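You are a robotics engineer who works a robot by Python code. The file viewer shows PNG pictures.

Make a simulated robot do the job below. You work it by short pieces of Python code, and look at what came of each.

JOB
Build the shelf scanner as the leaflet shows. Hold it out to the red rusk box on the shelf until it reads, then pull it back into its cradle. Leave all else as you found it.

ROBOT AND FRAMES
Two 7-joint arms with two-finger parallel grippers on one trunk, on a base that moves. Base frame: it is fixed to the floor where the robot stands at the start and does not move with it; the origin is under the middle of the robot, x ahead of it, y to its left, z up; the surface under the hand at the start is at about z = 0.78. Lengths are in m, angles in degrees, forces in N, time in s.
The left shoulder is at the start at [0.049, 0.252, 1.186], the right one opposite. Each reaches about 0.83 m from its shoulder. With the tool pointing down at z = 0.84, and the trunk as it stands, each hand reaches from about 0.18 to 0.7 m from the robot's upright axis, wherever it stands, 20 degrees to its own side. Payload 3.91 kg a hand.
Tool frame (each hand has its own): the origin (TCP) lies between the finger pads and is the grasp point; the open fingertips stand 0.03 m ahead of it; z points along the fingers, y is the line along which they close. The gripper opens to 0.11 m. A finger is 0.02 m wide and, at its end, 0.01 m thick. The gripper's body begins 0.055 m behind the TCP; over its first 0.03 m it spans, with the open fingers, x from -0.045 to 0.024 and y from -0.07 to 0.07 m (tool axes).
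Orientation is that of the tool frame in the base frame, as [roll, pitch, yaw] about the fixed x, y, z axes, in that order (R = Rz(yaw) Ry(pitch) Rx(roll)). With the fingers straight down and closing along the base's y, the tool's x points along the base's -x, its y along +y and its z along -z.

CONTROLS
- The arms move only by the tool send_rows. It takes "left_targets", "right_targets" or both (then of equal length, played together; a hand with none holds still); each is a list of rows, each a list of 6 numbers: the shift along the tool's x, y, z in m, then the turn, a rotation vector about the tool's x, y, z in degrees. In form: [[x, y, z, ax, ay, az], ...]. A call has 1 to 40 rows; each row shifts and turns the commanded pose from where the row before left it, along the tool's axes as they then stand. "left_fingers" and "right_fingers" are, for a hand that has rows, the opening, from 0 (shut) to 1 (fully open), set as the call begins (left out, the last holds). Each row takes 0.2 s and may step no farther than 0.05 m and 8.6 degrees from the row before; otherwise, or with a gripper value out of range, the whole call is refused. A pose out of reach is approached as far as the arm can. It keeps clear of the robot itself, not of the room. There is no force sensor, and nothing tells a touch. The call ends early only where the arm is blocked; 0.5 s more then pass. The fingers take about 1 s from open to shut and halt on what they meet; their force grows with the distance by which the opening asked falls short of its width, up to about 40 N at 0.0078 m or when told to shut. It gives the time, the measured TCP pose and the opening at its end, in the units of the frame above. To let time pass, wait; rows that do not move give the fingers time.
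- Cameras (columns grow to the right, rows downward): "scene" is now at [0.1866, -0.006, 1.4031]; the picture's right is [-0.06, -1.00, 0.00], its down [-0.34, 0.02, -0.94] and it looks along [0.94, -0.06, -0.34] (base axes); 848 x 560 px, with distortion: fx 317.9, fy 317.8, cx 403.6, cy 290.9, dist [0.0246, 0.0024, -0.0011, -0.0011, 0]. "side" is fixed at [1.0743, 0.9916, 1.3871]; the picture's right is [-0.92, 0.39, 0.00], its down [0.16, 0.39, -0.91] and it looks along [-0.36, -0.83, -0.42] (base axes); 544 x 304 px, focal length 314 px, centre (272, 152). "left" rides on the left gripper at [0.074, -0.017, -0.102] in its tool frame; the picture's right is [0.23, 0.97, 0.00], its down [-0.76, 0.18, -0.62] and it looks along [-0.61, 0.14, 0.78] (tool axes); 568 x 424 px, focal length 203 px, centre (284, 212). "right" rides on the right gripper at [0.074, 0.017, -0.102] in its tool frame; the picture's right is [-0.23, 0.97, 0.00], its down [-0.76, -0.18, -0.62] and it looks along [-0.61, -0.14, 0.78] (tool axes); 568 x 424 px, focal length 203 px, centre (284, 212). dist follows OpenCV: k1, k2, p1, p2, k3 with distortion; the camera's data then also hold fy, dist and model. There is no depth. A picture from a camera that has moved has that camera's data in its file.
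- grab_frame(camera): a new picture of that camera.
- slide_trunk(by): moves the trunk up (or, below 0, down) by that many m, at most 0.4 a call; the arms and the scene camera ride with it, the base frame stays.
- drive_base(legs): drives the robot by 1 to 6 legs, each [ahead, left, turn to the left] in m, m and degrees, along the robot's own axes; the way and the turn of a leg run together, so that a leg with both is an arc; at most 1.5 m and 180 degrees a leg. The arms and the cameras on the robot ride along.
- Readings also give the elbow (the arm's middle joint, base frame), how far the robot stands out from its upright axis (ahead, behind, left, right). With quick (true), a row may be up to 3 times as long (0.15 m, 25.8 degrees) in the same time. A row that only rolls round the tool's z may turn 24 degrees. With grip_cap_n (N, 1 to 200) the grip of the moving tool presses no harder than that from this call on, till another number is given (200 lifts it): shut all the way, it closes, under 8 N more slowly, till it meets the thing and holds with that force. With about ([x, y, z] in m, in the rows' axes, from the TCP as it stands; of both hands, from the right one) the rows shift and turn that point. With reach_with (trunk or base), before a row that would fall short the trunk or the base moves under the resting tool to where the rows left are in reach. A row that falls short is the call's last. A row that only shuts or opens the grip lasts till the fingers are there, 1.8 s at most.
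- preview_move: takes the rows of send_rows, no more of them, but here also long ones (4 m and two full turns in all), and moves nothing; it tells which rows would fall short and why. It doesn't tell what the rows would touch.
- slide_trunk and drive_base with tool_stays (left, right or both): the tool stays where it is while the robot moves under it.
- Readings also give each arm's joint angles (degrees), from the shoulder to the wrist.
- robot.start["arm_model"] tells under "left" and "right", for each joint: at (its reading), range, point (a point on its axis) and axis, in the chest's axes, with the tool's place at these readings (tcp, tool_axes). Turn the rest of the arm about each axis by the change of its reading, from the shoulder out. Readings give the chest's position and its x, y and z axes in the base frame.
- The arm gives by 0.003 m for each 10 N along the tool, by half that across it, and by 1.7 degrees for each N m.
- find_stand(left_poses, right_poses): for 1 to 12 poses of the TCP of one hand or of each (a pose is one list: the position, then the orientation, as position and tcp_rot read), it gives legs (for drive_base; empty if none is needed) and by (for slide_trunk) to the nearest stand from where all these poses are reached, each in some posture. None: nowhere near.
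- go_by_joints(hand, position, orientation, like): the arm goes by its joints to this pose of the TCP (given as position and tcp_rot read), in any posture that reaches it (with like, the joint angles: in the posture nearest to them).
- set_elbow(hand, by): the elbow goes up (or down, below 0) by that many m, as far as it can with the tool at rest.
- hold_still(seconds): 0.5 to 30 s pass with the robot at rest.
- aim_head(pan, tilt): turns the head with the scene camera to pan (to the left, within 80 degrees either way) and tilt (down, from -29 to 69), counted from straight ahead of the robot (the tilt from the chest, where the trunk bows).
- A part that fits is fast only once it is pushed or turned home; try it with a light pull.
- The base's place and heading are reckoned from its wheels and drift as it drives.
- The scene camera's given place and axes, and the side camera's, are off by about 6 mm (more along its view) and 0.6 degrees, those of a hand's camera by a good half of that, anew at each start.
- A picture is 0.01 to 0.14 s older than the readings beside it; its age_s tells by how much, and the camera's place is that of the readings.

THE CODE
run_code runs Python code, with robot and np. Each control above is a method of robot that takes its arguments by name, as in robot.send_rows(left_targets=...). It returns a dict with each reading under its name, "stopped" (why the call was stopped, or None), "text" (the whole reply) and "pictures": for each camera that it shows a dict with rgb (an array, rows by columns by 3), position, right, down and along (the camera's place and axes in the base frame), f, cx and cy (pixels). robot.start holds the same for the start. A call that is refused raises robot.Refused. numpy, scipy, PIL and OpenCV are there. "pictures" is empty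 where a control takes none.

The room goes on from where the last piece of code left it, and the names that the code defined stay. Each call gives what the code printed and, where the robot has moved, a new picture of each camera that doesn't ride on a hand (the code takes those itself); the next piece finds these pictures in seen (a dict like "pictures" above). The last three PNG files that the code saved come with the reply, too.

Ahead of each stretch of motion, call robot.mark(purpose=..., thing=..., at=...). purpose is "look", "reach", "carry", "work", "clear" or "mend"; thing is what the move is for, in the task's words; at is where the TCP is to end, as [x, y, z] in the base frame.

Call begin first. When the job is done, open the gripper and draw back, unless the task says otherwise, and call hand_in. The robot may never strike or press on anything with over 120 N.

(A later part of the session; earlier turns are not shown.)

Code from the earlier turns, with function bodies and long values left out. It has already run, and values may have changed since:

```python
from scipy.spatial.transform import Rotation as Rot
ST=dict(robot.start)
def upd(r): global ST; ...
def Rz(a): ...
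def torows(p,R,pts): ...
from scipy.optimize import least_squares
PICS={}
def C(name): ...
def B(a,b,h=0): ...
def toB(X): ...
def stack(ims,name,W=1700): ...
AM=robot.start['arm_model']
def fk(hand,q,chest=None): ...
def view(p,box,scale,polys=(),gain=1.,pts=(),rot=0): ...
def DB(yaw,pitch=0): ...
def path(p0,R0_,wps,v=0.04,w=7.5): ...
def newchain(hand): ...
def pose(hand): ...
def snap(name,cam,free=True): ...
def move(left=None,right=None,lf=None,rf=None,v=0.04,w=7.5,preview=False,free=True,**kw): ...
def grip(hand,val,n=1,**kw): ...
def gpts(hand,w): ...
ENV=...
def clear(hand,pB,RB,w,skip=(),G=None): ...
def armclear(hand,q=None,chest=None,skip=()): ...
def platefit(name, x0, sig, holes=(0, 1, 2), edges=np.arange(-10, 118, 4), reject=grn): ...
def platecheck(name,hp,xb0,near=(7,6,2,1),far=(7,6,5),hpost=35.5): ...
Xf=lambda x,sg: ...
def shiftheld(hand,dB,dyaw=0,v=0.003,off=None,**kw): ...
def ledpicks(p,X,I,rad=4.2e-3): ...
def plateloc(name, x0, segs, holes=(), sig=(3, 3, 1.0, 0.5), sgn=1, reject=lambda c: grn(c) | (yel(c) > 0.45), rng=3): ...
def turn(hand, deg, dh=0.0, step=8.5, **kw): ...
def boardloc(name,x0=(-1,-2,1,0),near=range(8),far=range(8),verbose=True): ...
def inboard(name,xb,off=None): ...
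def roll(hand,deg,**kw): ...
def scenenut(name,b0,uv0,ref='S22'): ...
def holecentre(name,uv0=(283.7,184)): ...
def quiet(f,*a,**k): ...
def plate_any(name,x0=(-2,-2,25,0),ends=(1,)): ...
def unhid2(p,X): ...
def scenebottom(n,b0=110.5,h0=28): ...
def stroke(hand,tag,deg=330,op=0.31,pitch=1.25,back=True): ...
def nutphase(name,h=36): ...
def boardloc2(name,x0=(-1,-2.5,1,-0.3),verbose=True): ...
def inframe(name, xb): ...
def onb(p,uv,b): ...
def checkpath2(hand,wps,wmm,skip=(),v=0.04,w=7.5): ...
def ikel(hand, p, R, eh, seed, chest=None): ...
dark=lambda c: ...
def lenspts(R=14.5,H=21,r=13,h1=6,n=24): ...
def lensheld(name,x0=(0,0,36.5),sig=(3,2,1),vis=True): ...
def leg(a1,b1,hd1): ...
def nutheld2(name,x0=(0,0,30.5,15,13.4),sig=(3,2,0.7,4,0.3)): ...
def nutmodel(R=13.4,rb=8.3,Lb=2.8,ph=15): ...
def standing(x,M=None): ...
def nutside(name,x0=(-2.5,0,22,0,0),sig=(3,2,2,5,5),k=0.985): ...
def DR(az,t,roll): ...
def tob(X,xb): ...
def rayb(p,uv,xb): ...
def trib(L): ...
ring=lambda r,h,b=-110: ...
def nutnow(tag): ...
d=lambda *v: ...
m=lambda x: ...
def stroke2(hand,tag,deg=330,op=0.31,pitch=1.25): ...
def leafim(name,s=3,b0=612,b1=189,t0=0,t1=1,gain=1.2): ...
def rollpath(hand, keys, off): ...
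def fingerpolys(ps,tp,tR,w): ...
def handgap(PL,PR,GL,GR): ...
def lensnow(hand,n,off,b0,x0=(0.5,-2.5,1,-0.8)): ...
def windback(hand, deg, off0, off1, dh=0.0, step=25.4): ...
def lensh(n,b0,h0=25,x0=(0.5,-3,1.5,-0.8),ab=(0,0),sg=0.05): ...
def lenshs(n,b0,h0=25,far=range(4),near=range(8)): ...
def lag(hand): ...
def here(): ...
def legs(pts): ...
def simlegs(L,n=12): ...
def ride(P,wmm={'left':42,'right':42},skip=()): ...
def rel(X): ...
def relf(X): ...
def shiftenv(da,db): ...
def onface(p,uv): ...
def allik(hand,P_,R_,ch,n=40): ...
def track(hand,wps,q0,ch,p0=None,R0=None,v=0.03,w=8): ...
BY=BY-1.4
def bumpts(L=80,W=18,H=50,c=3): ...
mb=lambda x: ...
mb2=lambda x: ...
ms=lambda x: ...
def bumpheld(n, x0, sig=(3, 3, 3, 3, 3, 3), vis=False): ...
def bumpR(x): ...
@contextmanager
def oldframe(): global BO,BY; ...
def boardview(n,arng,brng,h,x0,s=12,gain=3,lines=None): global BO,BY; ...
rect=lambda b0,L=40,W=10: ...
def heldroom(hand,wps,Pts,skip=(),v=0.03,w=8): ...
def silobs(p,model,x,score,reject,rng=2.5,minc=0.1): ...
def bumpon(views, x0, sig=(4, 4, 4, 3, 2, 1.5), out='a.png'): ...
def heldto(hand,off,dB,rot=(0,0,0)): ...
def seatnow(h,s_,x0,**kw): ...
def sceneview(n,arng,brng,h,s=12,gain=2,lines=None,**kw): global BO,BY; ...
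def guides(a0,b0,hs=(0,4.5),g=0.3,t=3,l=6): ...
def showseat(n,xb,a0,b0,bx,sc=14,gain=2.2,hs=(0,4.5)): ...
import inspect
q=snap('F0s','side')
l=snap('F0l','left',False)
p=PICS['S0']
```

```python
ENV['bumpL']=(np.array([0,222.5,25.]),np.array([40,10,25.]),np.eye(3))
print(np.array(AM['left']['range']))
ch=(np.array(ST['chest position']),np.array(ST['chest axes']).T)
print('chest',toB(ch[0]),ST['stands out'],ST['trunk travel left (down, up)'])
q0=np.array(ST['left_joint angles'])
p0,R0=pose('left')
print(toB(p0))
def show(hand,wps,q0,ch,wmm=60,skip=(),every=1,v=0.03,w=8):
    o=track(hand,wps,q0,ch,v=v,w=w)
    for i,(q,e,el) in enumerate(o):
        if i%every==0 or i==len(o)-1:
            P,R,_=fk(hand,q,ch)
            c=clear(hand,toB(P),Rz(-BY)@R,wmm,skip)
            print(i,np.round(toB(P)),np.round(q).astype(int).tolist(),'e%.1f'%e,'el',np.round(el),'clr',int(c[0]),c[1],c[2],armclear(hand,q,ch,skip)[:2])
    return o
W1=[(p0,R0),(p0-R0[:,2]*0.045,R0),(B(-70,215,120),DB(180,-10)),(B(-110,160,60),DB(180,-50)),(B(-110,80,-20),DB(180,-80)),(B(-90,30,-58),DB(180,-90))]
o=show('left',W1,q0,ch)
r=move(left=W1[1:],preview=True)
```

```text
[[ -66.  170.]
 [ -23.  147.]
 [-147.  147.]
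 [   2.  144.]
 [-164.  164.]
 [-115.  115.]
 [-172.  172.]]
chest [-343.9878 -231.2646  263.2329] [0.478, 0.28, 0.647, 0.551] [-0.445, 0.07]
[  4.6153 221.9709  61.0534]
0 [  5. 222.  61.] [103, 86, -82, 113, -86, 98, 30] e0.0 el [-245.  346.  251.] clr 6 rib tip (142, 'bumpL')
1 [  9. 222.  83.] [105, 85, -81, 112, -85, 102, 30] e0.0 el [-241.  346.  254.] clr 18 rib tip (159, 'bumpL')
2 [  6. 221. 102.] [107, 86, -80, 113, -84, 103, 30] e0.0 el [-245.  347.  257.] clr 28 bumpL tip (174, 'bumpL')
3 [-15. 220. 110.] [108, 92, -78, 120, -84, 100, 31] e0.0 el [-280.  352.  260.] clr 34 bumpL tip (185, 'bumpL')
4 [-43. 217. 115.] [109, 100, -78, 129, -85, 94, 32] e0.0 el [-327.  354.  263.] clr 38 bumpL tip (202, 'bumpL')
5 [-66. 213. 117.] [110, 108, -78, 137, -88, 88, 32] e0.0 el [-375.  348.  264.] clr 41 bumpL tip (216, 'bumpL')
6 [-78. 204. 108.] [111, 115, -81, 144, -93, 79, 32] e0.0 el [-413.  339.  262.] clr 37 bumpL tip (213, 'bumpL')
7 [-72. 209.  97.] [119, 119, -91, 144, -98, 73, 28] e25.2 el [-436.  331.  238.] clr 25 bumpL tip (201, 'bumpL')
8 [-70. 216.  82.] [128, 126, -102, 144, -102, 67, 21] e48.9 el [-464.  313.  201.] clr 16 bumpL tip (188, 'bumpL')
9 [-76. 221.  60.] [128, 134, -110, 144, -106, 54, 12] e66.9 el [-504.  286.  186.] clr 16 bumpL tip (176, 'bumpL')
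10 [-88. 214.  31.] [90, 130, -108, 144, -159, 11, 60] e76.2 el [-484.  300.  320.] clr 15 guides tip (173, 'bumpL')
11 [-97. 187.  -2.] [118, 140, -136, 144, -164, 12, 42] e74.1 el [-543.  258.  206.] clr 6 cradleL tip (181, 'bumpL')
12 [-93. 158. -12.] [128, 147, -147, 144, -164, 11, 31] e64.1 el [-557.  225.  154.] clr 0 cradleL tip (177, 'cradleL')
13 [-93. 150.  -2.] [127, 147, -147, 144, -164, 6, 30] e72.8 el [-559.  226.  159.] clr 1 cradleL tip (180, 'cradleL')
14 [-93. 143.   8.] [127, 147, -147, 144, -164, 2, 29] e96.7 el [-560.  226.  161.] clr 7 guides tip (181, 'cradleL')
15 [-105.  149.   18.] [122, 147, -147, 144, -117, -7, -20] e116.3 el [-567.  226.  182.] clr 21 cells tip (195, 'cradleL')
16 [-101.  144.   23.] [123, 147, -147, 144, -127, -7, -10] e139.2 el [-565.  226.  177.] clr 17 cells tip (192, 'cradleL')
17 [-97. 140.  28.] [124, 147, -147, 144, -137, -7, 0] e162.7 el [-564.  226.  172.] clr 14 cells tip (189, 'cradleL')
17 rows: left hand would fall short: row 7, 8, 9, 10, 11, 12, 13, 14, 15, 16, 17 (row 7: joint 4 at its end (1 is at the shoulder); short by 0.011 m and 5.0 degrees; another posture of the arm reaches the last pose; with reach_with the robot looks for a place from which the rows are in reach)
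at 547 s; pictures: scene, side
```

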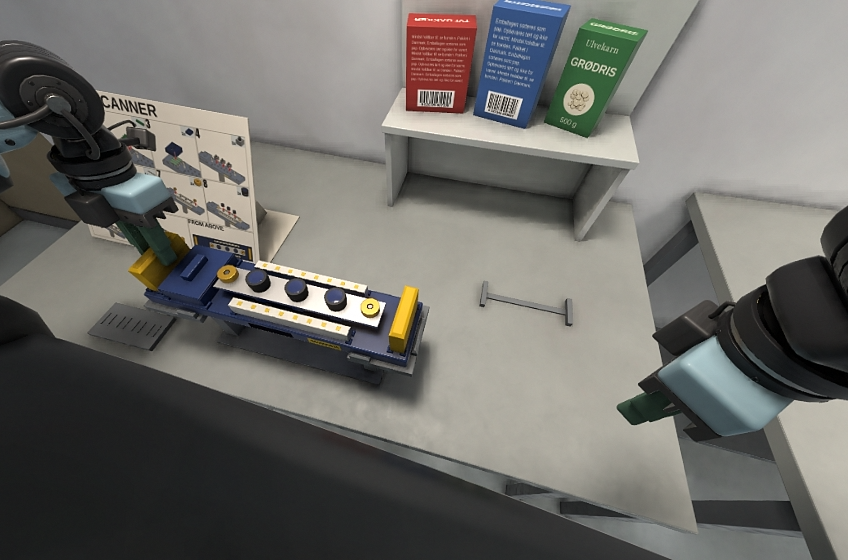

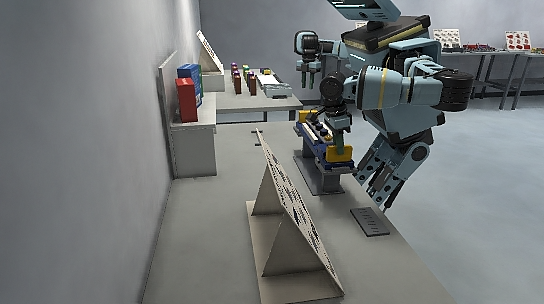

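```python
sh=toB(ch[0]+ch[1]@np.array(AM['left']['point'][1]));print('shoulder',sh)
# wrist centre offset
for qq in ([107,86,-80,113,-84,103,30],[-15,45,-35,144,-92,-52,-72],[0,45,-35,2,0,0,0]):
    P,R,e=fk('left',qq,ch);print(np.linalg.norm(toB(P-R[:,2]*0.19)-sh),toB(e))
for q in allik('left',B(-90,30,-58),DB(180,-90),ch,60):
    print(np.round(q).astype(int),np.round(toB(fk('left',q,ch)[2])))
W2=[(p0,R0),(p0-R0[:,2]*0.045,R0),(B(-50,290,110),DB(180,-20)),(B(-100,310,30),DB(180,-60)),(B(-100,240,-40),DB(180,-85)),(B(-100,130,-58),DB(180,-90)),(B(-90,30,-58),DB(180,-90))]
o=show('left',W2,q0,ch)
r=move(left=W2[1:],preview=True)
```

```text
shoulder [-314.3847   19.6763  255.7289]
403.87045528727975 [-247.0818  346.9961  256.5561]
256.02466588058087 [-432.4634  248.1694   42.3512]
640.8971004690237 [-372.9658  245.5469   16.4986]
[-26  41 -24 132  81  49 113] [-477.  236.   60.]
[-17  51 -37 132 -93 -62 -69] [-422.  274.   67.]
[ -33  -10    8  132  -37   17 -143] [-568.  -21.   41.]
[-33 -12   9 132 136 -18  43] [-565.  -33.   41.]
[167 126 138 132  88  66 111] [-405.  282.   69.]
0 [  5. 222.  61.] [103, 86, -82, 113, -86, 98, 30] e0.0 el [-245.  346.  251.] clr 6 rib tip (142, 'bumpL')
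1 [  9. 222.  83.] [105, 85, -81, 112, -85, 102, 30] e0.0 el [-241.  346.  254.] clr 18 rib tip (159, 'bumpL')
2 [  9. 225. 101.] [107, 86, -80, 112, -84, 103, 30] e0.0 el [-245.  347.  257.] clr 26 bumpL tip (174, 'bumpL')
3 [ -3. 239. 107.] [108, 92, -79, 116, -86, 99, 27] e0.0 el [-280.  352.  260.] clr 26 bumpL tip (184, 'bumpL')
4 [-19. 256. 108.] [108, 100, -79, 121, -88, 91, 24] e0.0 el [-326.  354.  263.] clr 26 bumpL tip (196, 'bumpL')
5 [-34. 273. 109.] [109, 108, -80, 125, -90, 83, 20] e0.0 el [-373.  349.  264.] clr 27 bumpL tip (205, 'bumpL')
6 [-49. 287. 107.] [110, 116, -83, 128, -91, 75, 15] e0.0 el [-418.  337.  262.] clr 30 bumpL tip (207, 'bumpL')
7 [-60. 294.  94.] [112, 123, -89, 131, -95, 64, 12] e0.0 el [-456.  322.  254.] clr 28 bumpL tip (201, 'bumpL')
8 [-70. 298.  78.] [114, 129, -96, 133, -99, 52, 8] e0.0 el [-490.  304.  244.] clr 27 bumpL tip (195, 'bumpL')
9 [-80. 302.  62.] [116, 135, -103, 134, -102, 40, 3] e0.0 el [-518.  284.  233.] clr 31 bumpL tip (193, 'bumpL')
10 [-90. 306.  46.] [115, 140, -110, 133, -101, 26, -4] e0.0 el [-538.  267.  232.] clr 39 bumpL tip (196, 'bumpL')
11 [-98. 306.  30.] [112, 141, -118, 131, -94, 11, -17] e0.0 el [-545.  261.  240.] clr 36 cradleL tip (201, 'bumpL')
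12 [-100.  292.   13.] [122, 146, -127, 131, -81, 9, -38] e0.0 el [-560.  236.  190.] clr 20 cradleL tip (198, 'cradleL')
13 [-100.  275.   -5.] [125, 147, -135, 129, -3, 5, -122] e0.3 el [-561.  230.  174.] clr 10 cradleL tip (187, 'cradleL')
14 [-100.  258.  -23.] [128, 147, -144, 127, 41, 13, -172] e0.5 el [-558.  227.  158.] clr 6 cradleL tip (181, 'cradleL')
15 [-100.  248.  -26.] [129, 147, -147, 125, 38, 19, -172] e18.4 el [-556.  225.  150.] clr 7 cradleL tip (181, 'cradleL')
16 [-100.  235.  -18.] [128, 147, -147, 127, 38, 19, -172] e41.4 el [-558.  225.  155.] clr 10 cradleL tip (182, 'cradleL')
17 [-100.  219.  -11.] [127, 147, -147, 130, 37, 18, -172] e61.9 el [-559.  226.  159.] clr 5 cradleL tip (183, 'cradleL')
18 [-101.  204.   -4.] [126, 147, -147, 132, 37, 17, -172] e82.5 el [-561.  226.  164.] clr 8 cradleL tip (184, 'cradleL')
19 [-100.  189.    3.] [125, 147, -147, 135, 36, 15, -172] e101.9 el [-562.  226.  167.] clr 14 cradleL tip (185, 'cradleL')
20 [-99. 173.  10.] [125, 147, -147, 138, 36, 13, -172] e117.7 el [-563.  226.  169.] clr 15 board tip (185, 'cradleL')
21 [-98. 158.  17.] [125, 147, -147, 140, 35, 10, -172] e132.3 el [-563.  226.  169.] clr 14 cells tip (185, 'cradleL')
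22 [-97. 143.  24.] [125, 147, -147, 143, 35, 8, -172] e147.3 el [-563.  226.  170.] clr 13 cells tip (186, 'cradleL')
23 [-96. 137.  28.] [125, 147, -147, 144, 35, 7, -172] e162.8 el [-563.  226.  170.] clr 13 cells tip (187, 'cradleL')
23 rows: every row is in reach
at 547 s; pictures: scene, side
```

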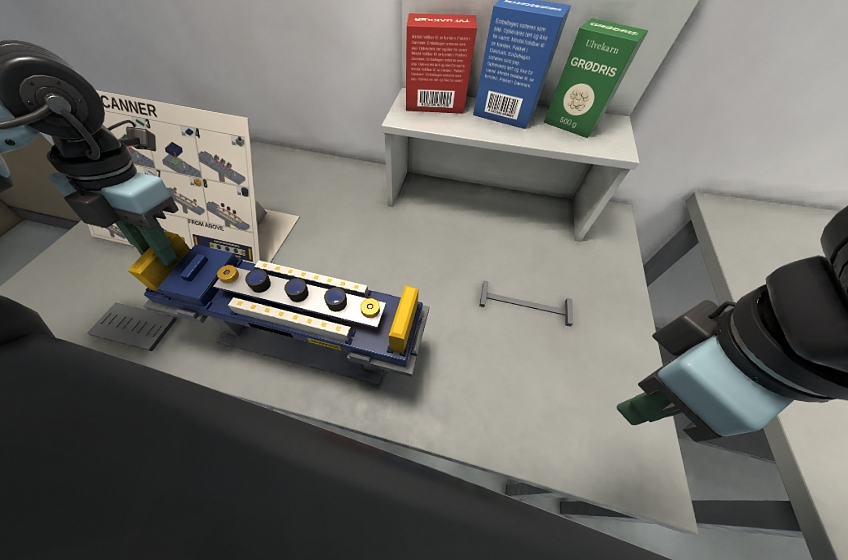

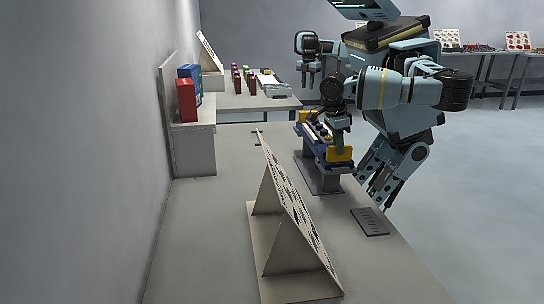

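```python
def prev(hand,wps,v=0.2,w=40):
    p,R=pose(hand);rows=torows(p,R,path(p,R,wps,v,w))
    r=robot.preview_move(**{hand+'_targets':rows});print(len(rows),r['text'][:900]);return r
def prevw(hand,wps):
    p,R=pose(hand);rows=torows(p,R,[(w[0],w[1]) for w in wps])
    r=robot.preview_move(**{hand+'_targets':rows});print(len(rows),r['text'][:900]);return r
A=[(p0-R0[:,2]*0.045,R0),(B(-50,300,115),DB(180,-20)),(B(-115,320,30),DB(180,-60)),(B(-125,240,-40),DB(180,-85)),(B(-120,130,-58),DB(180,-90)),(B(-100,30,-58),DB(180,-90))]
G=[(B(15,30,-58),DB(180,-90)),(B(15,30,-30),DB(180,-90)),(B(60,20,-5),DB(182,-75)),(B(130,-10,40),DB(185,-50)),(B(200,-70,75),DB(188,-20)),(B(263,-110,92),DB(191,0))]
r=prevw('left',A+G)
r=prevw('left',A+G+[(B(312,-104,92),DB(191,0))])
r=prevw('left',A+G+G[::-1][1:]+[A[-1]])
print(r.keys())
```

```text
12 every row is in reach
13 every row is in reach
18 every row is in reach
dict_keys(['stopped', 'text', 'every row is in reach', 'pictures'])
at 547 s; pictures: scene, side
```

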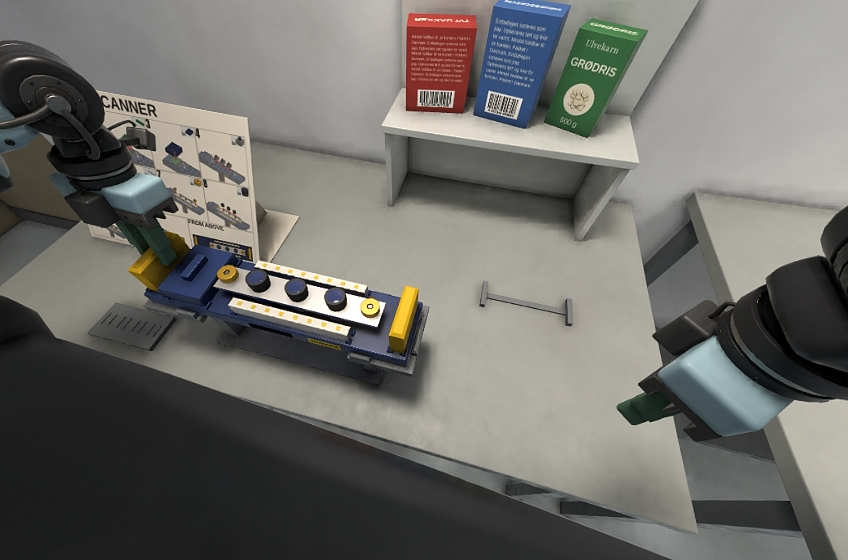

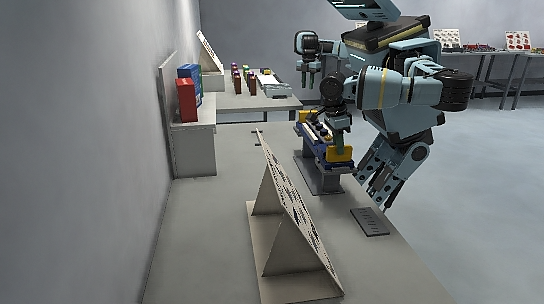

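```python
up=p0+np.array([0,0,0.045])
checkpath2('left',[(up,R0)],31,skip=('bumpL',))
robot.mark(purpose='clear',thing='bumper',at=up.tolist())
grip('left',0.28)
r=move(left=[(up,R0,0.023)])
snap('F1','scene');snap('F1l','left')
stack([view(C('F1'),(80,180,480,420),3),view(C('F1l'),(100,0,568,300),2.5)],'a.png')
A=[(B(-50,300,120),DB(180,-20)),(B(-120,320,35),DB(180,-60)),(B(-130,240,-40),DB(180,-85)),(B(-125,130,-58),DB(180,-90)),(B(-110,30,-58),DB(180,-90))]
checkpath2('left',A,66)
r=move(left=A,preview=True)
```

```text
least room 27.6 rib tip row 0 of 2 [27, 45]
t=547.1 left grip w=30.7 meas-cmd [-0.5 -0.8  0.6 -0.2 -0.3 -0. ] None
t=548.0 left tip [ -0.6 222.2  77.6] [ -0.  -10.  179.9] meas-cmd [-1.1  1.1  1.3 -0.2 -0.2 -0. ] w=30.7 q [106, 85, -77, 112, -83, 106, 30]
least room 29.3 bumpL tip row 0 of 21 [29, 31, 33, 36, 42, 40, 38, 40, 47, 56, 52, 41, 35, 33, 35, 34, 34, 33, 32, 43, 38]
21 rows: every row is in reach
at 548 s; pictures: scene, side, a.png
```

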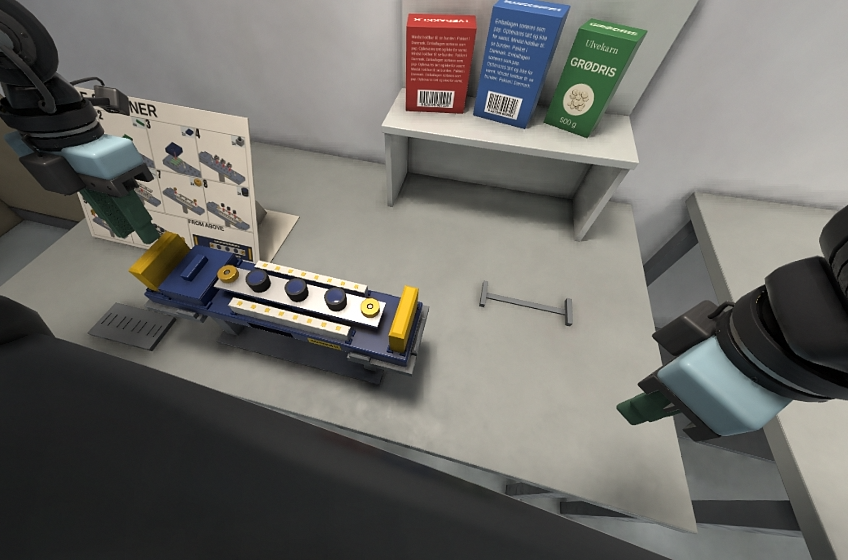

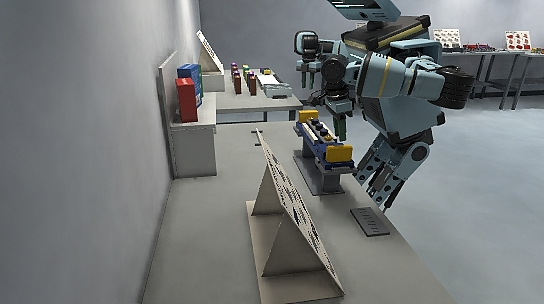

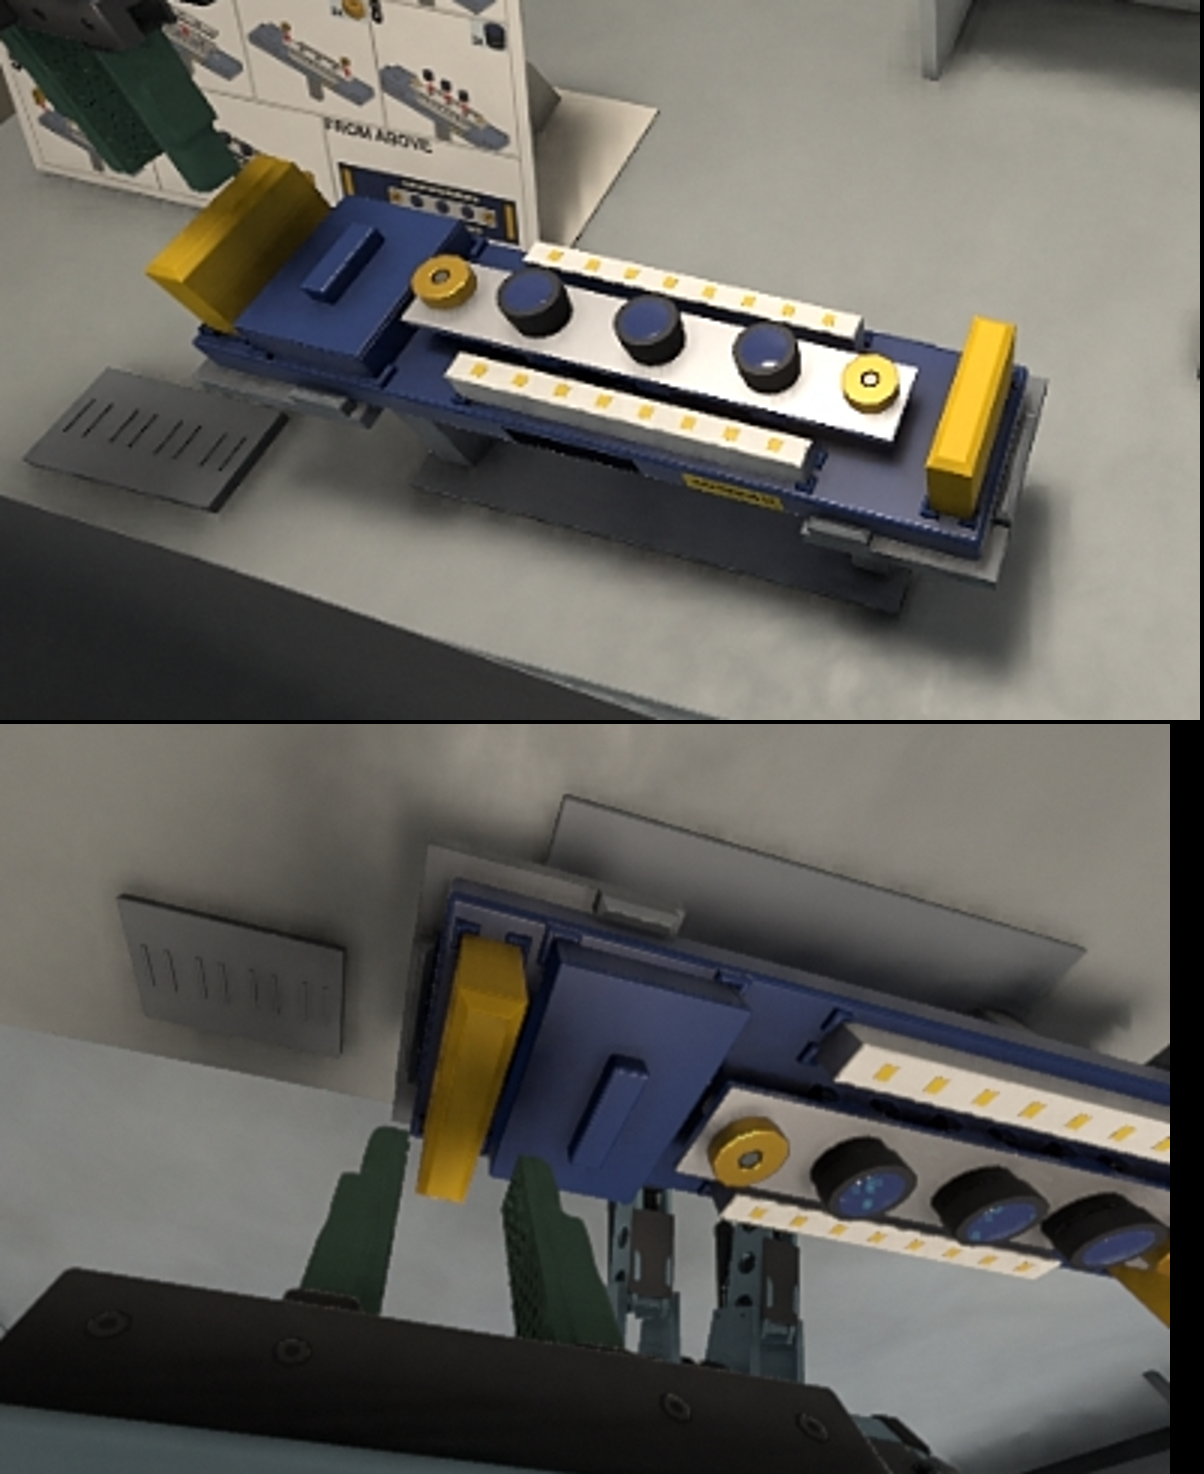

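```python
robot.mark(purpose='reach',thing='shelf scanner handle',at=B(15,30,-58).tolist())
r=move(left=A[:4],lf=0.62)
print(r['text'][:1200])
snap('F2','scene');snap('F2l','left')
view(C('F2l'),(0,0,568,424),3,gain=1.3).save('a.png')
```

```text
code301:2: UserWarning: Gimbal lock detected. Setting third angle to zero since it is not possible to uniquely determine all angles.
  r=move(left=A[:4],lf=0.62)
t=552.3 left tip [-96. 130. -58.] [-180.   90.    0.] meas-cmd [ -2.  131.7  37.   -0.1  11.2  -0.3] w=68.0 q [121, 147, -142, 127, 42, 19, -172]
clock: 552.3
left_position: [0.4277, 0.2912, 0.9088]
left_tcp_rot: [179.1, -78.8, -14.3]
left_grip_width: 0.068
left_joint angles: [121.0, 147.3, -142.4, 127.4, 41.6, 19.2, -171.8]
left_elbow: [-0.0061, 0.3684, 1.116]
left hand out of reach, approached as far as the arm can: row 15 (row 15: joint 2, 7 at its end (1 is at the shoulder); short by 0.03 m and 5.0 degrees)
right_position: [0.3178, -0.3873, 1.0438]
right_tcp_rot: [180.0, 0.4, -149.7]
right_grip_width: 0.0307
right_joint angles: [112.4, 48.7, -78.5, 137.9, -81.3, 97.5, -137.8]
right_elbow: [0.1977, -0.6679, 1.1876]
left joints allow a turn about the tool's z of: [0.0, -360.0]
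trunk travel left (down, up): [-0.445, 0.07]
robot x, y, heading: [0.0614, -0.1222, -17.3]
stands out: [0.382, 0.286, 0.556, 0.551]
chest position: [0.0922, -0.1315, 1.1888]
chest axes: [[0.8845, -0.2761, -0.376], [0.2979, 0.9546, 0.0], [0.3589, -0.112, 0.9266]]
head pan, tilt: [18.1, 56.0]
at 552 s; pictures: scene, side, a.png
```

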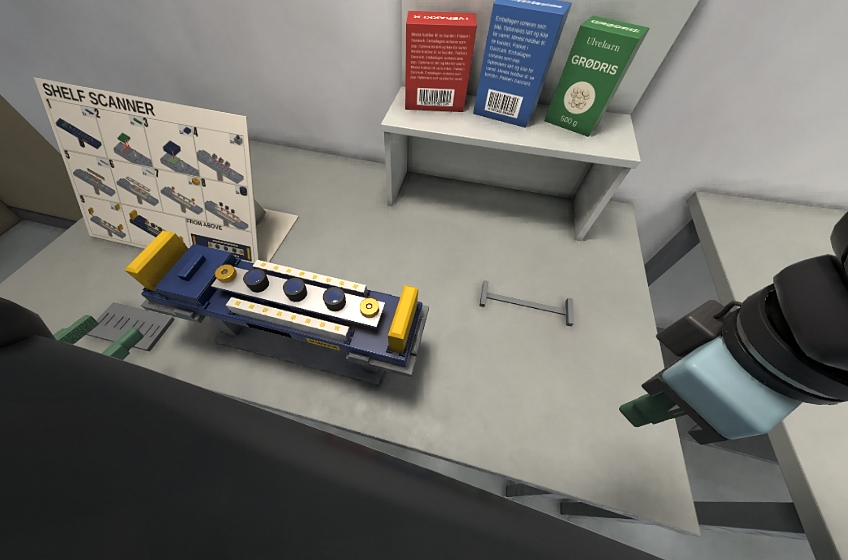

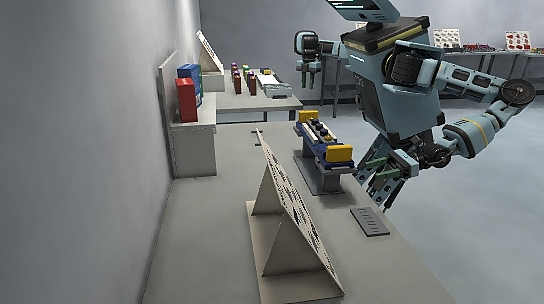

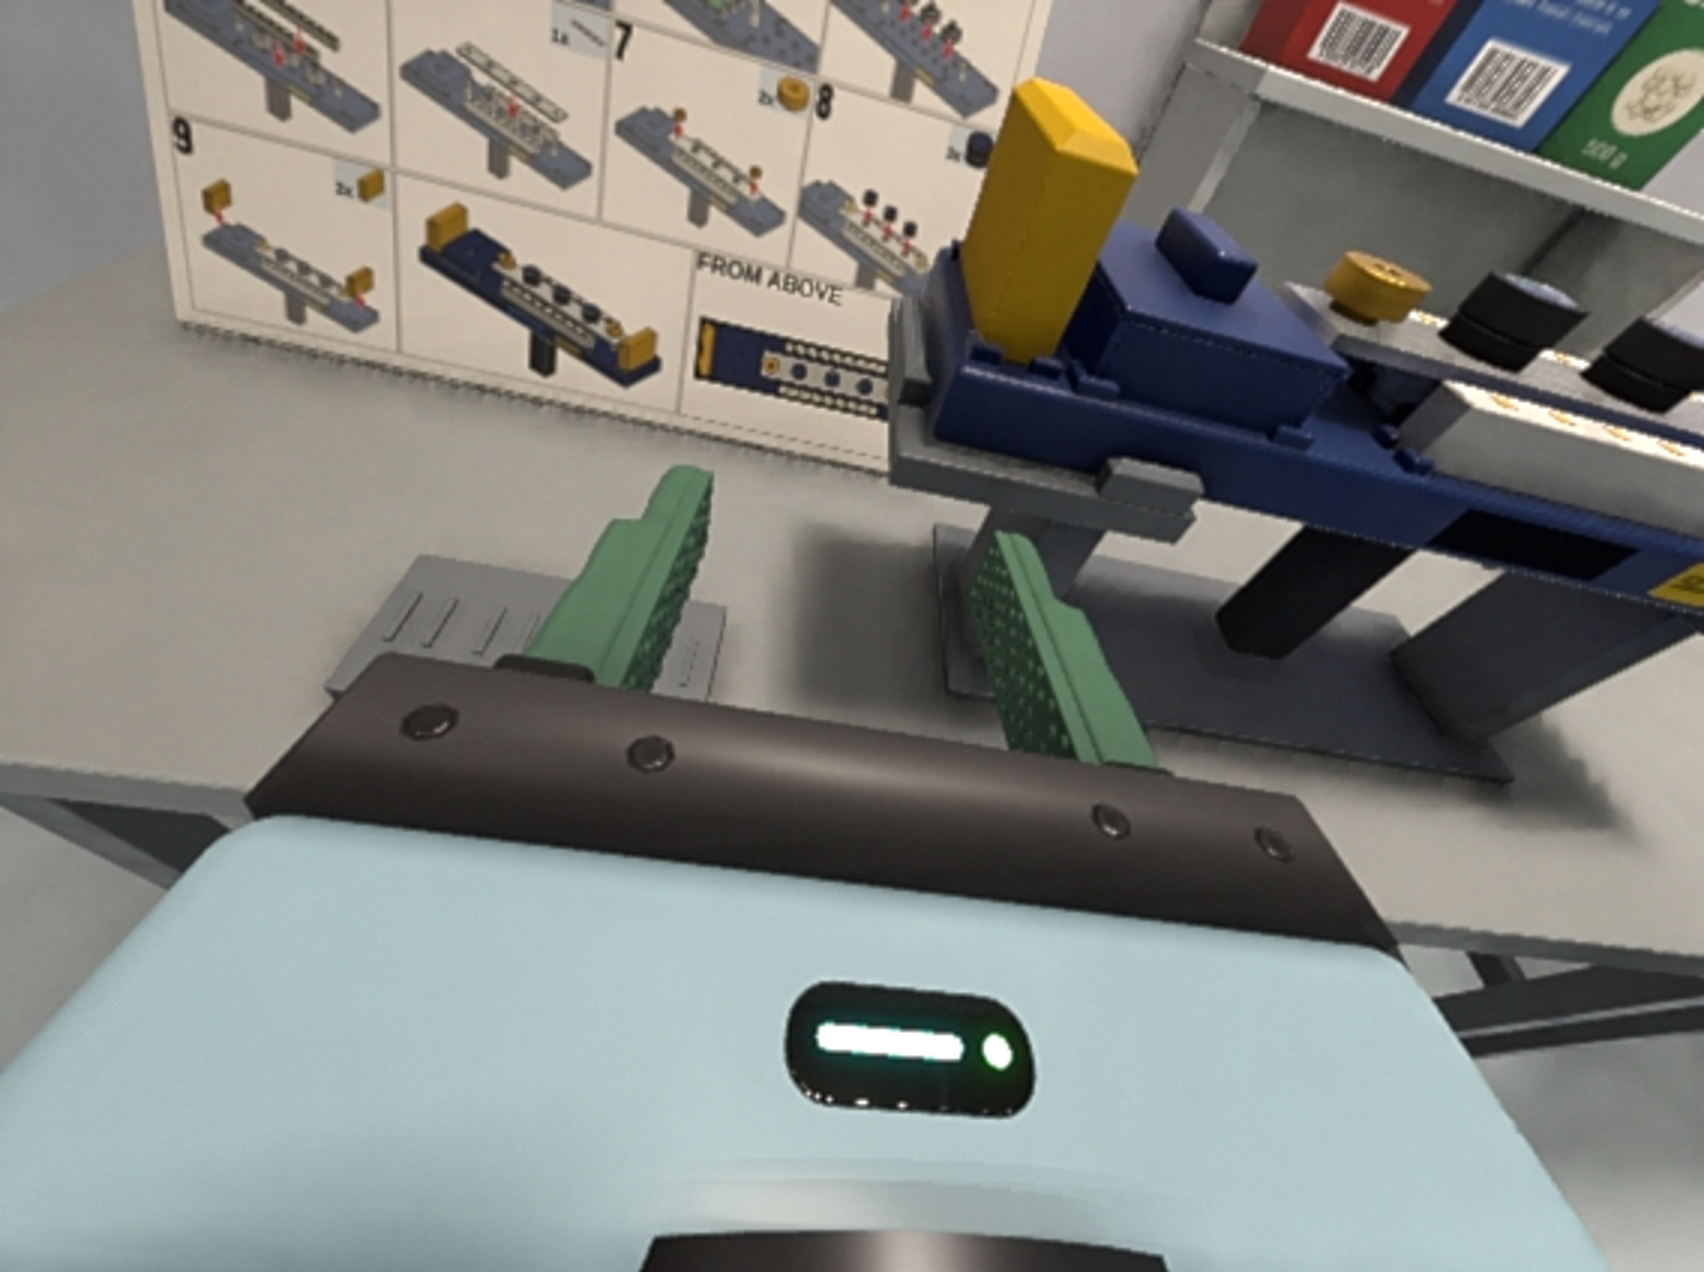

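```python
newchain('left')
ch=(np.array(ST['chest position']),np.array(ST['chest axes']).T)
q0=np.array(ST['left_joint angles']);p0,R0=pose('left');print(toB(p0),toB(ch[0]))
def jpath(q0,q1,wmm=68,n=14,verbose=True):
    G=gpts('left',wmm);out=[]
    for s in np.linspace(0,1,n):
        q=q0+(q1-q0)*s;P,R,e=fk('left',q,ch);c=clear('left',toB(P),Rz(-BY)@R,wmm,(),G);ac=armclear('left',q,ch)
        out.append((c[0],ac[0],toB(P)))
        if verbose: print(np.round(toB(P)),'z',np.round(Rz(-BY)@R[:,2],2),'el',np.round(toB(e)),int(c[0]),c[1],c[2],ac[:2])
    return out
for tg in [(-130,240,-40),(-110,30,-58)]:
  for q in allik('left',B(*tg),DB(180,-90),ch,30):
    print(tg,np.round(q).astype(int));o=jpath(q0,q,verbose=False);print('   ',[int(x[0]) for x in o],[int(x[1]) for x in o])
jpath(q0,np.array([-17,51,-37,132,-93,-62,-69.]))
print(AM['left']['axis'],AM['left']['at'],AM['left']['point'])
```

```text
[-126.9654  261.7     -21.0255] [-343.624  -233.0302  259.4329]
(-130, 240, -40) [-30   2  44 121 137 -35  75]
    [34, 20, -1, 4, -11, -10, -13, -13, -13, -12, -13, -13, -13, 37] [209, 191, 153, 96, 42, 16, 15, -4, -19, -24, -25, 12, 97, 212]
(-130, 240, -40) [ -58   44   22  121 -121  -44  -13]
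    [34, 39, 31, 11, 3, -6, -12, -17, -17, -13, -8, -17, 11, 37] [209, 213, 202, 165, 117, 69, 37, 28, 22, 40, 53, 107, 155, 212]
(-130, 240, -40) [ 10  94 -81 121 -89 -95 -27]
    [34, 61, 99, 99, 99, 99, 99, 99, 99, 53, 55, 44, 22, 37] [209, 221, 228, 230, 226, 219, 209, 197, 185, 176, 173, 178, 191, 200]
(-130, 240, -40) [ -33    6   41  121  -33   31 -114]
    [34, 24, 0, -4, -5, -7, -8, -9, -10, -12, -13, -13, -13, 37] [209, 193, 158, 102, 45, 9, 4, -13, -23, -35, -17, 22, 103, 212]
(-130, 240, -40) [ 12  94 -83 121  91  94 153]
    [34, 47, 62, 54, 46, 41, 43, 38, 30, 4, -1, 8, 21, 37] [209, 220, 227, 229, 226, 219, 209, 197, 186, 178, 175, 179, 192, 201]
(-110, 30, -58) [-20  52 -38 133 -97 -64 -68]
    [34, 43, 48, 43, 33, 12, -4, -16, -13, -12, 1, 17, 44, 38] [209, 209, 198, 178, 150, 121, 97, 84, 85, 102, 130, 155, 184, 209]
(-110, 30, -58) [ -37  -10    8  133  -33   19 -147]
    [34, 19, -6, -10, -13, -13, -13, -8, -8, 0, -3, -6, -13, 38] [209, 188, 150, 91, 43, 17, 11, 18, 32, 47, 65, 69, 141, 209]
(-110, 30, -58) [168 123 132 133 -94 -71 -68]
    [34, 60, 99, 99, 99, 99, 99, 99, 99, 99, 99, 99, 99, 38] [209, 202, 244, 290, 290, 290, 290, 290, 290, 290, 290, 290, 287, 209]
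(-110, 30, -58) [-28  43 -25 133  78  53 114]
    [34, 37, 23, -1, -5, -5, -6, -13, -1, 8, 0, -4, 1, 38] [209, 207, 193, 167, 131, 100, 79, 69, 76, 102, 129, 154, 181, 209]
(-110, 30, -58) [-36 -12   9 133 141 -21  39]
    [34, 17, -7, -11, -13, -16, -13, -18, -12, -12, -12, -13, -13, 38] [209, 187, 148, 87, 40, 14, 8, 14, 28, 42, 61, 71, 138, 209]
[-128.  259.  -21.] z [ 0.98 -0.   -0.19] el [-569.  224.  187.] 34 cradleL tip (209, 'cradleL')
[-130.  266.  -28.] z [ 0.91 -0.1  -0.4 ] el [-545.  259.  238.] 41 cradleL tip (208, 'cradleL')
[-127.  270.  -37.] z [ 0.81 -0.14 -0.57] el [-508.  288.  279.] 46 cradleL tip (196, 'cradleL')
[-117.  269.  -50.] z [ 0.7  -0.15 -0.7 ] el [-463.  312.  305.] 39 cradleL tip (175, 'cradleL')
[-101.  257.  -66.] z [ 0.63 -0.14 -0.76] el [-414.  330.  315.] 27 cradleL finger (145, 'bumpL')
[-83. 233. -85.] z [ 0.6  -0.15 -0.79] el [-367.  343.  309.] 6 cradleL finger (114, 'bumpL')
[ -66.  196. -105.] z [ 0.6  -0.19 -0.78] el [-327.  350.  287.] -5 cradleL body (90, 'cradleL')
[ -54.  150. -121.] z [ 0.64 -0.25 -0.73] el [-298.  352.  255.] -17 pillarL tip (75, 'cradleL')
[ -49.   99. -131.] z [ 0.69 -0.32 -0.65] el [-283.  349.  214.] -11 table finger (74, 'cradleL')
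[ -49.   53. -131.] z [ 0.76 -0.37 -0.54] el [-285.  341.  171.] -10 table finger (89, 'cradleL')
[ -53.   20. -121.] z [ 0.84 -0.37 -0.4 ] el [-301.  329.  130.] -1 base tip (118, 'cradleL')
[ -60.    4. -105.] z [ 0.91 -0.31 -0.26] el [-333.  313.   96.] 8 table motor (143, 'cradleL')
[-72.   8. -85.] z [ 0.98 -0.17 -0.13] el [-375.  293.   73.] 23 table motor (168, 'board')
[-93.  29. -65.] z [ 1.    0.01 -0.02] el [-425.  270.   63.] 32 board tip (192, 'board')
[[0.0, -1.0, 0.0], [-0.7797, 0.0, 0.6262], [-0.5903, -0.3335, -0.7351], [0.7936, -0.4061, -0.4531], [0.3015, 0.9093, -0.2869], [0.9138, -0.1897, 0.3591], [-0.3655, 0.0012, 0.9308]] [141.23, 19.48, -64.48, 105.69, -50.24, 112.1, -79.05] [[0.02, 0.182, 0.0], [0.02, 0.252, 0.0], [0.0789, 0.2853, 0.0734], [0.212, 0.3375, 0.2598], [0.1982, 0.2508, 0.3133], [0.1353, 0.0609, 0.3732], [0.1554, 0.0608, 0.322]]
at 552 s; pictures: none, as the robot has not moved
```

```python
rg=np.array(AM['left']['range'])
def ikj(P_,R_,q,j,val):
    def res(q):
        a,b,el=fk('left',q,ch);return np.r_[(a-P_)*1000,Rot.from_matrix(b.T@R_).as_rotvec()*300,(q[j]-val)*1]
    s=least_squares(res,np.clip(q,rg[:,0]+.1,rg[:,1]-.1),bounds=(rg[:,0],rg[:,1]));return s.x,np.linalg.norm(s.fun)
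def jeval(q0,q1,n=21):
    o=jpath(q0,q1,n=n,verbose=False);P=np.array([x[2] for x in o]);a,b=P[0],P[-1]
    t=np.clip((P-a)@(b-a)/max((b-a)@(b-a),1),0,1);dev=np.linalg.norm(P-a-t[:,None]*(b-a),axis=1).max()
    return int(min(x[0] for x in o)),int(dev),int(min(a[2],b[2])-P[:,2].min())
res_=[]
for tg in [(-130,240,-40),(-170,240,-40),(-170,150,-50),(-200,200,-40),(-150,100,-55),(-160,320,-20),(-220,300,-20),(-150,30,-58)]:
    for j2 in (55,70,80,88):
        q,e=ikj(B(*tg),DB(180,-90),np.array([0,j2,-60,125,-90,-80,-40.]),1,j2)
        if e<1: print(tg,np.round(q).astype(int),jeval(q0,q))
```

```text
(-170, 150, -50) [ -58   55   -2  129 -111  -64  -37] (-13, 144, 86)
(-170, 150, -50) [ -54   70  -15  129 -103  -79  -42] (-11, 118, 79)
(-170, 150, -50) [-34  80 -40 129 -98 -91 -45] (3, 110, 58)
(-200, 200, -40) [ -52   88  -31  124  -98 -103  -36] (15, 155, 53)
(-150, 100, -55) [ -44   55  -16  131 -106  -63  -50] (-16, 115, 79)
(-150, 100, -55) [-27  70 -40 131 -99 -81 -54] (-9, 103, 69)
(-150, 30, -58) [ -23   55  -43  133 -102  -71  -66] (-26, 114, 87)
at 552 s; pictures: none, as the robot has not moved
```

```python
import itertools,warnings
warnings.filterwarnings('ignore')
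def ikfree(P_,R_,seed,wt=0.05):
    def res(q):
        a,b,el=fk('left',q,ch);return np.r_[(a-P_)*1000,Rot.from_matrix(b.T@R_).as_rotvec()*300,(q-seed)*wt]
    s=least_squares(res,np.clip(seed,rg[:,0]+.1,rg[:,1]-.1),bounds=(rg[:,0],rg[:,1]));return s.x,np.linalg.norm(s.fun[:6])
for tg in [(-130,240,-40),(-150,240,-40),(-170,200,-40),(-140,160,-50),(-170,150,-50),(-140,100,-55),(-170,280,-30)]:
    for j1 in (-20,0,20,40,60):
        q,e=ikj(B(*tg),DB(180,-90),np.array([j1,90,-70-j1*0.8,125,-90,-90,-40.]),0,j1)
        if e<1: print(tg,np.round(q).astype(int),jeval(q0,q),np.round(toB(fk('left',q,ch)[2])))
```

```text
(-130, 240, -40) [-20  95 -53 121 -87 -98 -27] (20, 177, 21) [-281.  350.  246.]
(-130, 240, -40) [  0  95 -72 121 -88 -95 -27] (22, 172, 35) [-292.  351.  246.]
(-130, 240, -40) [ 20  94 -91 121 -89 -94 -27] (25, 169, 52) [-300.  352.  247.]
(-130, 240, -40) [  40   95 -110  121  -90  -92  -27] (28, 166, 70) [-309.  352.  247.]
(-130, 240, -40) [  60   96 -128  121  -91  -90  -27] (31, 163, 88) [-320.  352.  248.]
(-150, 240, -40) [ -20   95  -57  121  -89 -100  -27] (33, 182, 26) [-285.  351.  243.]
(-150, 240, -40) [  0  94 -76 121 -90 -98 -27] (34, 179, 40) [-294.  351.  244.]
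(-150, 240, -40) [ 20  94 -95 121 -91 -97 -27] (34, 176, 57) [-302.  352.  245.]
(-150, 240, -40) [  40   94 -114  121  -92  -95  -27] (34, 172, 75) [-310.  352.  246.]
(-150, 240, -40) [  60   95 -132  121  -93  -93  -27] (34, 163, 94) [-321.  352.  247.]
(-170, 200, -40) [ -20   90  -58  126  -94 -100  -35] (34, 156, 33) [-304.  351.  223.]
(-170, 200, -40) [   0   90  -78  126  -94 -100  -35] (34, 159, 45) [-304.  351.  224.]
(-170, 200, -40) [  20   90  -98  125  -94 -100  -35] (34, 161, 63) [-305.  351.  224.]
(-170, 200, -40) [  40   90 -118  125  -94 -100  -35] (34, 164, 82) [-305.  351.  224.]
(-170, 200, -40) [  60   90 -138  125  -94 -100  -35] (34, 165, 103) [-306.  351.  224.]
(-140, 160, -50) [-20  84 -50 128 -93 -91 -43] (19, 115, 42) [-325.  347.  195.]
(-140, 160, -50) [  0  85 -71 128 -92 -93 -43] (22, 123, 38) [-312.  347.  195.]
(-140, 160, -50) [ 20  85 -92 128 -91 -95 -43] (18, 130, 48) [-303.  347.  194.]
(-140, 160, -50) [  40   85 -113  128  -90  -97  -43] (18, 137, 68) [-293.  346.  193.]
(-140, 160, -50) [  60   83 -134  128  -89 -100  -43] (19, 146, 90) [-280.  345.  192.]
(-170, 150, -50) [-20  82 -55 129 -97 -94 -45] (9, 120, 51) [-335.  345.  188.]
(-170, 150, -50) [  0  83 -77 129 -96 -97 -45] (13, 130, 47) [-319.  345.  185.]
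(-170, 150, -50) [  20   83  -98  129  -95 -100  -46] (29, 139, 57) [-306.  345.  183.]
(-170, 150, -50) [  40   82 -119  129  -94 -102  -46] (34, 148, 78) [-292.  344.  181.]
(-170, 150, -50) [  60   80 -142  129  -92 -107  -46] (34, 159, 101) [-270.  340.  176.]
(-140, 100, -55) [-20  72 -47 132 -96 -82 -54] (-4, 98, 63) [-368.  331.  147.]
(-140, 100, -55) [  0  76 -70 132 -93 -89 -55] (0, 95, 57) [-332.  334.  146.]
(-140, 100, -55) [ 20  76 -92 132 -91 -95 -55] (-1, 109, 58) [-305.  334.  144.]
(-140, 100, -55) [  40   75 -114  132  -89 -100  -55] (-4, 123, 72) [-278.  331.  142.]
(-140, 100, -55) [  60   71 -137  132  -87 -107  -55] (-10, 140, 94) [-240.  323.  138.]
(-170, 280, -30) [ -20   98  -63  117  -89 -106  -19] (34, 188, 43) [-275.  350.  258.]
(-170, 280, -30) [   0   97  -80  117  -91 -103  -19] (34, 179, 56) [-290.  351.  262.]
(-170, 280, -30) [  20   97  -98  117  -92 -100  -19] (34, 172, 72) [-303.  352.  265.]
(-170, 280, -30) [  40   98 -116  117  -94  -97  -19] (34, 164, 88) [-318.  352.  267.]
(-170, 280, -30) [  60  100 -133  117  -96  -93  -19] (34, 157, 105) [-339.  351.  270.]
at 552 s; pictures: none, as the robot has not moved
```

```python
E=(-175,195,-40)
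qE,e=ikj(B(*E),DB(180,-90),np.array([-15,90,-60,125,-94,-100,-35.]),0,-15);print(np.round(qE),e,jeval(q0,qE))
jpath(q0,qE,n=15)
W=[(B(*E),DB(180,-90)),(B(-140,90,-55),DB(180,-90)),(B(-95,30,-58),DB(180,-90))]+G
o=show('left',W,qE,ch,wmm=60,skip=('board','guides','cells','rib','m0','m60','m-60','plate','barN','barF','lensM','lensL','lensR','nutL','nutR','postL','postR','bumpL','bumpR'))
```

```text
[ -15.   90.  -64.  126.  -95. -100.  -37.] 5.039301232116018e-13 (32, 155, 35)
[-128.  259.  -21.] z [ 0.98 -0.   -0.19] el [-569.  224.  187.] 34 cradleL tip (209, 'cradleL')
[-152.  274.  -46.] z [ 0.89 -0.04 -0.45] el [-559.  245.  234.] 62 cradleL tip (223, 'cradleL')
[-178.  297.  -64.] z [ 0.76  0.   -0.65] el [-540.  263.  276.] 99 table tip (231, 'cradleL')
[-198.  326.  -73.] z [ 0.62  0.09 -0.78] el [-513.  280.  311.] 99 table tip (232, 'cradleL')
[-209.  355.  -74.] z [ 0.51  0.21 -0.83] el [-481.  294.  338.] 99 table tip (228, 'cradleL')
[-207.  379.  -70.] z [ 0.45  0.33 -0.83] el [-446.  307.  355.] 99 table tip (218, 'cradleL')
[-194.  393.  -66.] z [ 0.46  0.42 -0.78] el [-409.  318.  363.] 99 table tip (205, 'cradleL')
[-173.  393.  -64.] z [ 0.52  0.46 -0.71] el [-375.  328.  362.] 99 table tip (191, 'cradleL')
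[-151.  380.  -66.] z [ 0.62  0.45 -0.64] el [-344.  335.  353.] 96 cradleL cam (179, 'cradleL')
[-132.  355.  -70.] z [ 0.73  0.39 -0.57] el [-318.  341.  336.] 49 table finger (173, 'cradleL')
[-121.  322.  -75.] z [ 0.82  0.29 -0.49] el [-300.  346.  315.] 35 table finger (174, 'cradleL')
[-121.  284.  -75.] z [ 0.9   0.19 -0.39] el [-289.  349.  290.] 34 table finger (185, 'cradleL')
[-130.  248.  -70.] z [ 0.96  0.09 -0.27] el [-287.  351.  265.] 45 cradleL tip (198, 'cradleL')
[-149.  217.  -59.] z [ 0.99  0.02 -0.14] el [-293.  351.  241.] 54 cradleL tip (212, 'cradleL')
[-175.  195.  -40.] z [ 1. -0. -0.] el [-307.  351.  220.] 81 cradleL tip (233, 'cradleL')
0 [-175.  195.  -40.] [-15, 90, -64, 126, -95, -100, -37] e0.0 el [-307.  351.  220.] clr 81 cradleL tip (233, 'cradleL')
1 [-166.  169.  -44.] [-14, 86, -63, 128, -95, -97, -42] e0.0 el [-317.  349.  204.] clr 73 cradleL tip (229, 'cradleL')
2 [-158.  143.  -48.] [-12, 82, -61, 130, -95, -93, -47] e0.0 el [-328.  345.  185.] clr 65 cradleL tip (225, 'cradleL')
3 [-149.  116.  -51.] [-10, 78, -60, 131, -95, -89, -52] e0.0 el [-339.  339.  162.] clr 56 cradleL tip (220, 'cradleL')
4 [-139.   91.  -54.] [-9, 73, -60, 132, -94, -86, -57] e0.0 el [-349.  331.  139.] clr 51 cradleL tip (215, 'cradleL')
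5 [-125.   70.  -56.] [-6, 69, -59, 133, -93, -82, -61] e0.0 el [-355.  321.  118.] clr 53 cradleL tip (207, 'cradleL')
6 [-110.   50.  -57.] [-4, 65, -58, 133, -91, -79, -65] e0.0 el [-358.  311.   97.] clr 64 cradleL tip (198, 'cradleL')
7 [-93.  34. -58.] [-1, 61, -57, 133, -89, -76, -69] e0.0 el [-357.  300.   79.] clr 76 base tip (187, 'cradleL')
8 [-68.  30. -58.] [2, 60, -56, 132, -85, -73, -70] e0.0 el [-349.  296.   70.] clr 44 table motor (168, 'cradleL')
9 [-40.  30. -58.] [6, 59, -54, 131, -81, -70, -71] e0.0 el [-339.  292.   63.] clr 44 table motor (146, 'cradleL')
10 [-13.  30. -58.] [9, 58, -52, 129, -77, -67, -72] e0.0 el [-327.  288.   56.] clr 44 base motor (124, 'cradleL')
11 [  9.  30. -52.] [12, 57, -51, 129, -73, -65, -74] e0.0 el [-317.  286.   52.] clr 46 base motor (50, 'table')
12 [ 20.  29. -33.] [14, 59, -49, 132, -67, -65, -78] e0.0 el [-310.  290.   58.] clr 55 pillarR body (74, 'table')
13 [ 37.  25. -18.] [19, 59, -48, 136, -52, -66, -88] e0.0 el [-292.  291.   61.] clr 49 pillarR body (89, 'cradleL')
14 [59. 20. -5.] [26, 58, -47, 139, -35, -69, -97] e0.0 el [-267.  287.   59.] clr 43 pillarR body (82, 'cradleL')
15 [78. 13.  6.] [34, 56, -46, 140, -20, -74, -105] e0.0 el [-241.  278.   55.] clr 42 pillarR body (79, 'cradleL')
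16 [95.  5. 17.] [41, 53, -45, 139, -7, -80, -111] e0.0 el [-212.  266.   52.] clr 49 cradleR body (76, 'cradleL')
17 [113.  -2.  29.] [48, 49, -44, 136, 5, -86, -115] e0.0 el [-181.  250.   52.] clr 58 cradleR body (70, 'cradleL')
18 [130. -11.  39.] [55, 45, -43, 132, 15, -92, -119] e0.0 el [-149.  232.   55.] clr 68 cradleR motor (53, 'cradleL')
19 [148. -25.  49.] [63, 41, -44, 126, 24, -98, -120] e0.0 el [-116.  210.   64.] clr 79 cradleR motor (38, 'cradleL')
20 [165. -40.  57.] [70, 36, -45, 119, 32, -103, -120] e0.0 el [-84. 188.  80.] clr 98 cradleR motor (42, 'cradleL')
21 [182. -55.  66.] [77, 33, -48, 110, 41, -106, -120] e0.0 el [-56. 169. 102.] clr 99 table tip (62, 'cradleL')
22 [201. -70.  74.] [85, 29, -51, 99, 49, -107, -120] e0.0 el [-32. 149. 129.] clr 99 table tip (89, 'cradleL')
23 [221. -83.  81.] [91, 26, -55, 88, 56, -106, -121] e0.0 el [-13. 127. 156.] clr 99 table tip (118, 'cradleL')
24 [242. -97.  86.] [97, 21, -59, 74, 62, -106, -124] e0.0 el [  3.  99. 183.] clr 99 table tip (150, 'pillarL')
25 [ 263. -110.   92.] [103, 14, -62, 57, 68, -105, -129] e0.0 el [ 15.  60. 212.] clr 99 table tip (188, 'pillarL')
at 552 s; pictures: none, as the robot has not moved
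```

```python
RE=DB(180,-86)
qE,e=ikj(B(*E),RE,qE,0,-15);print(np.round(qE),e,jeval(q0,qE))
eul=Rot.from_matrix(RE).as_euler('xyz',degrees=True);print(eul)
assert jeval(q0,qE)[0]>=28
robot.mark(purpose='reach',thing='shelf scanner handle',at=B(15,30,-58).tolist())
r=upd(robot.go_by_joints(hand='left',position=B(*E).tolist(),orientation=eul.tolist(),like=qE.tolist()))
newchain('left');print(r['text'][:700]);print(toB(pose('left')[0]))
snap('F3','scene');snap('F3l','left')
view(C('F3l'),(0,0,568,424),3,gain=1.3).save('a.png')
```

```text
[-15.  92. -65. 128. -92. -99. -36.] 6.748823692781584e-13 (34, 153, 33)
[180.     -86.     -14.8224]
clock: 558.0
left_position: [0.3654, 0.2386, 0.8883]
left_tcp_rot: [-178.4, -86.1, -16.2]
left_grip_width: 0.068
left_joint angles: [2.1, 92.1, -81.9, 129.0, -92.7, -98.5, -36.9]
left_elbow: [0.2805, 0.4231, 1.1598]
right_position: [0.3187, -0.3876, 1.043]
right_tcp_rot: [180.0, 0.4, -149.7]
right_grip_width: 0.0307
right_joint angles: [113.1, 48.6, -78.0, 138.0, -80.7, 97.8, -137.6]
right_elbow: [0.2006, -0.6712, 1.1853]
trunk travel left (down, up): [-0.44, 0.074]
robot x, y, heading: [0.0614, -0.1222, -17.3]
stands out: [0.382, 0.28, 0.653, 0.551]
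chest position: [0.0935, -0.1307, 1.1851]
chest axes: [[0.8818, -0.2752, -0.383], [0.2979, 0.9546, 0.0], [0.3657, -0.1141, 0.9237]]
head pan, t
[-174.5757  195.5482  -41.0401]
at 558 s; pictures: scene, side, a.png
```

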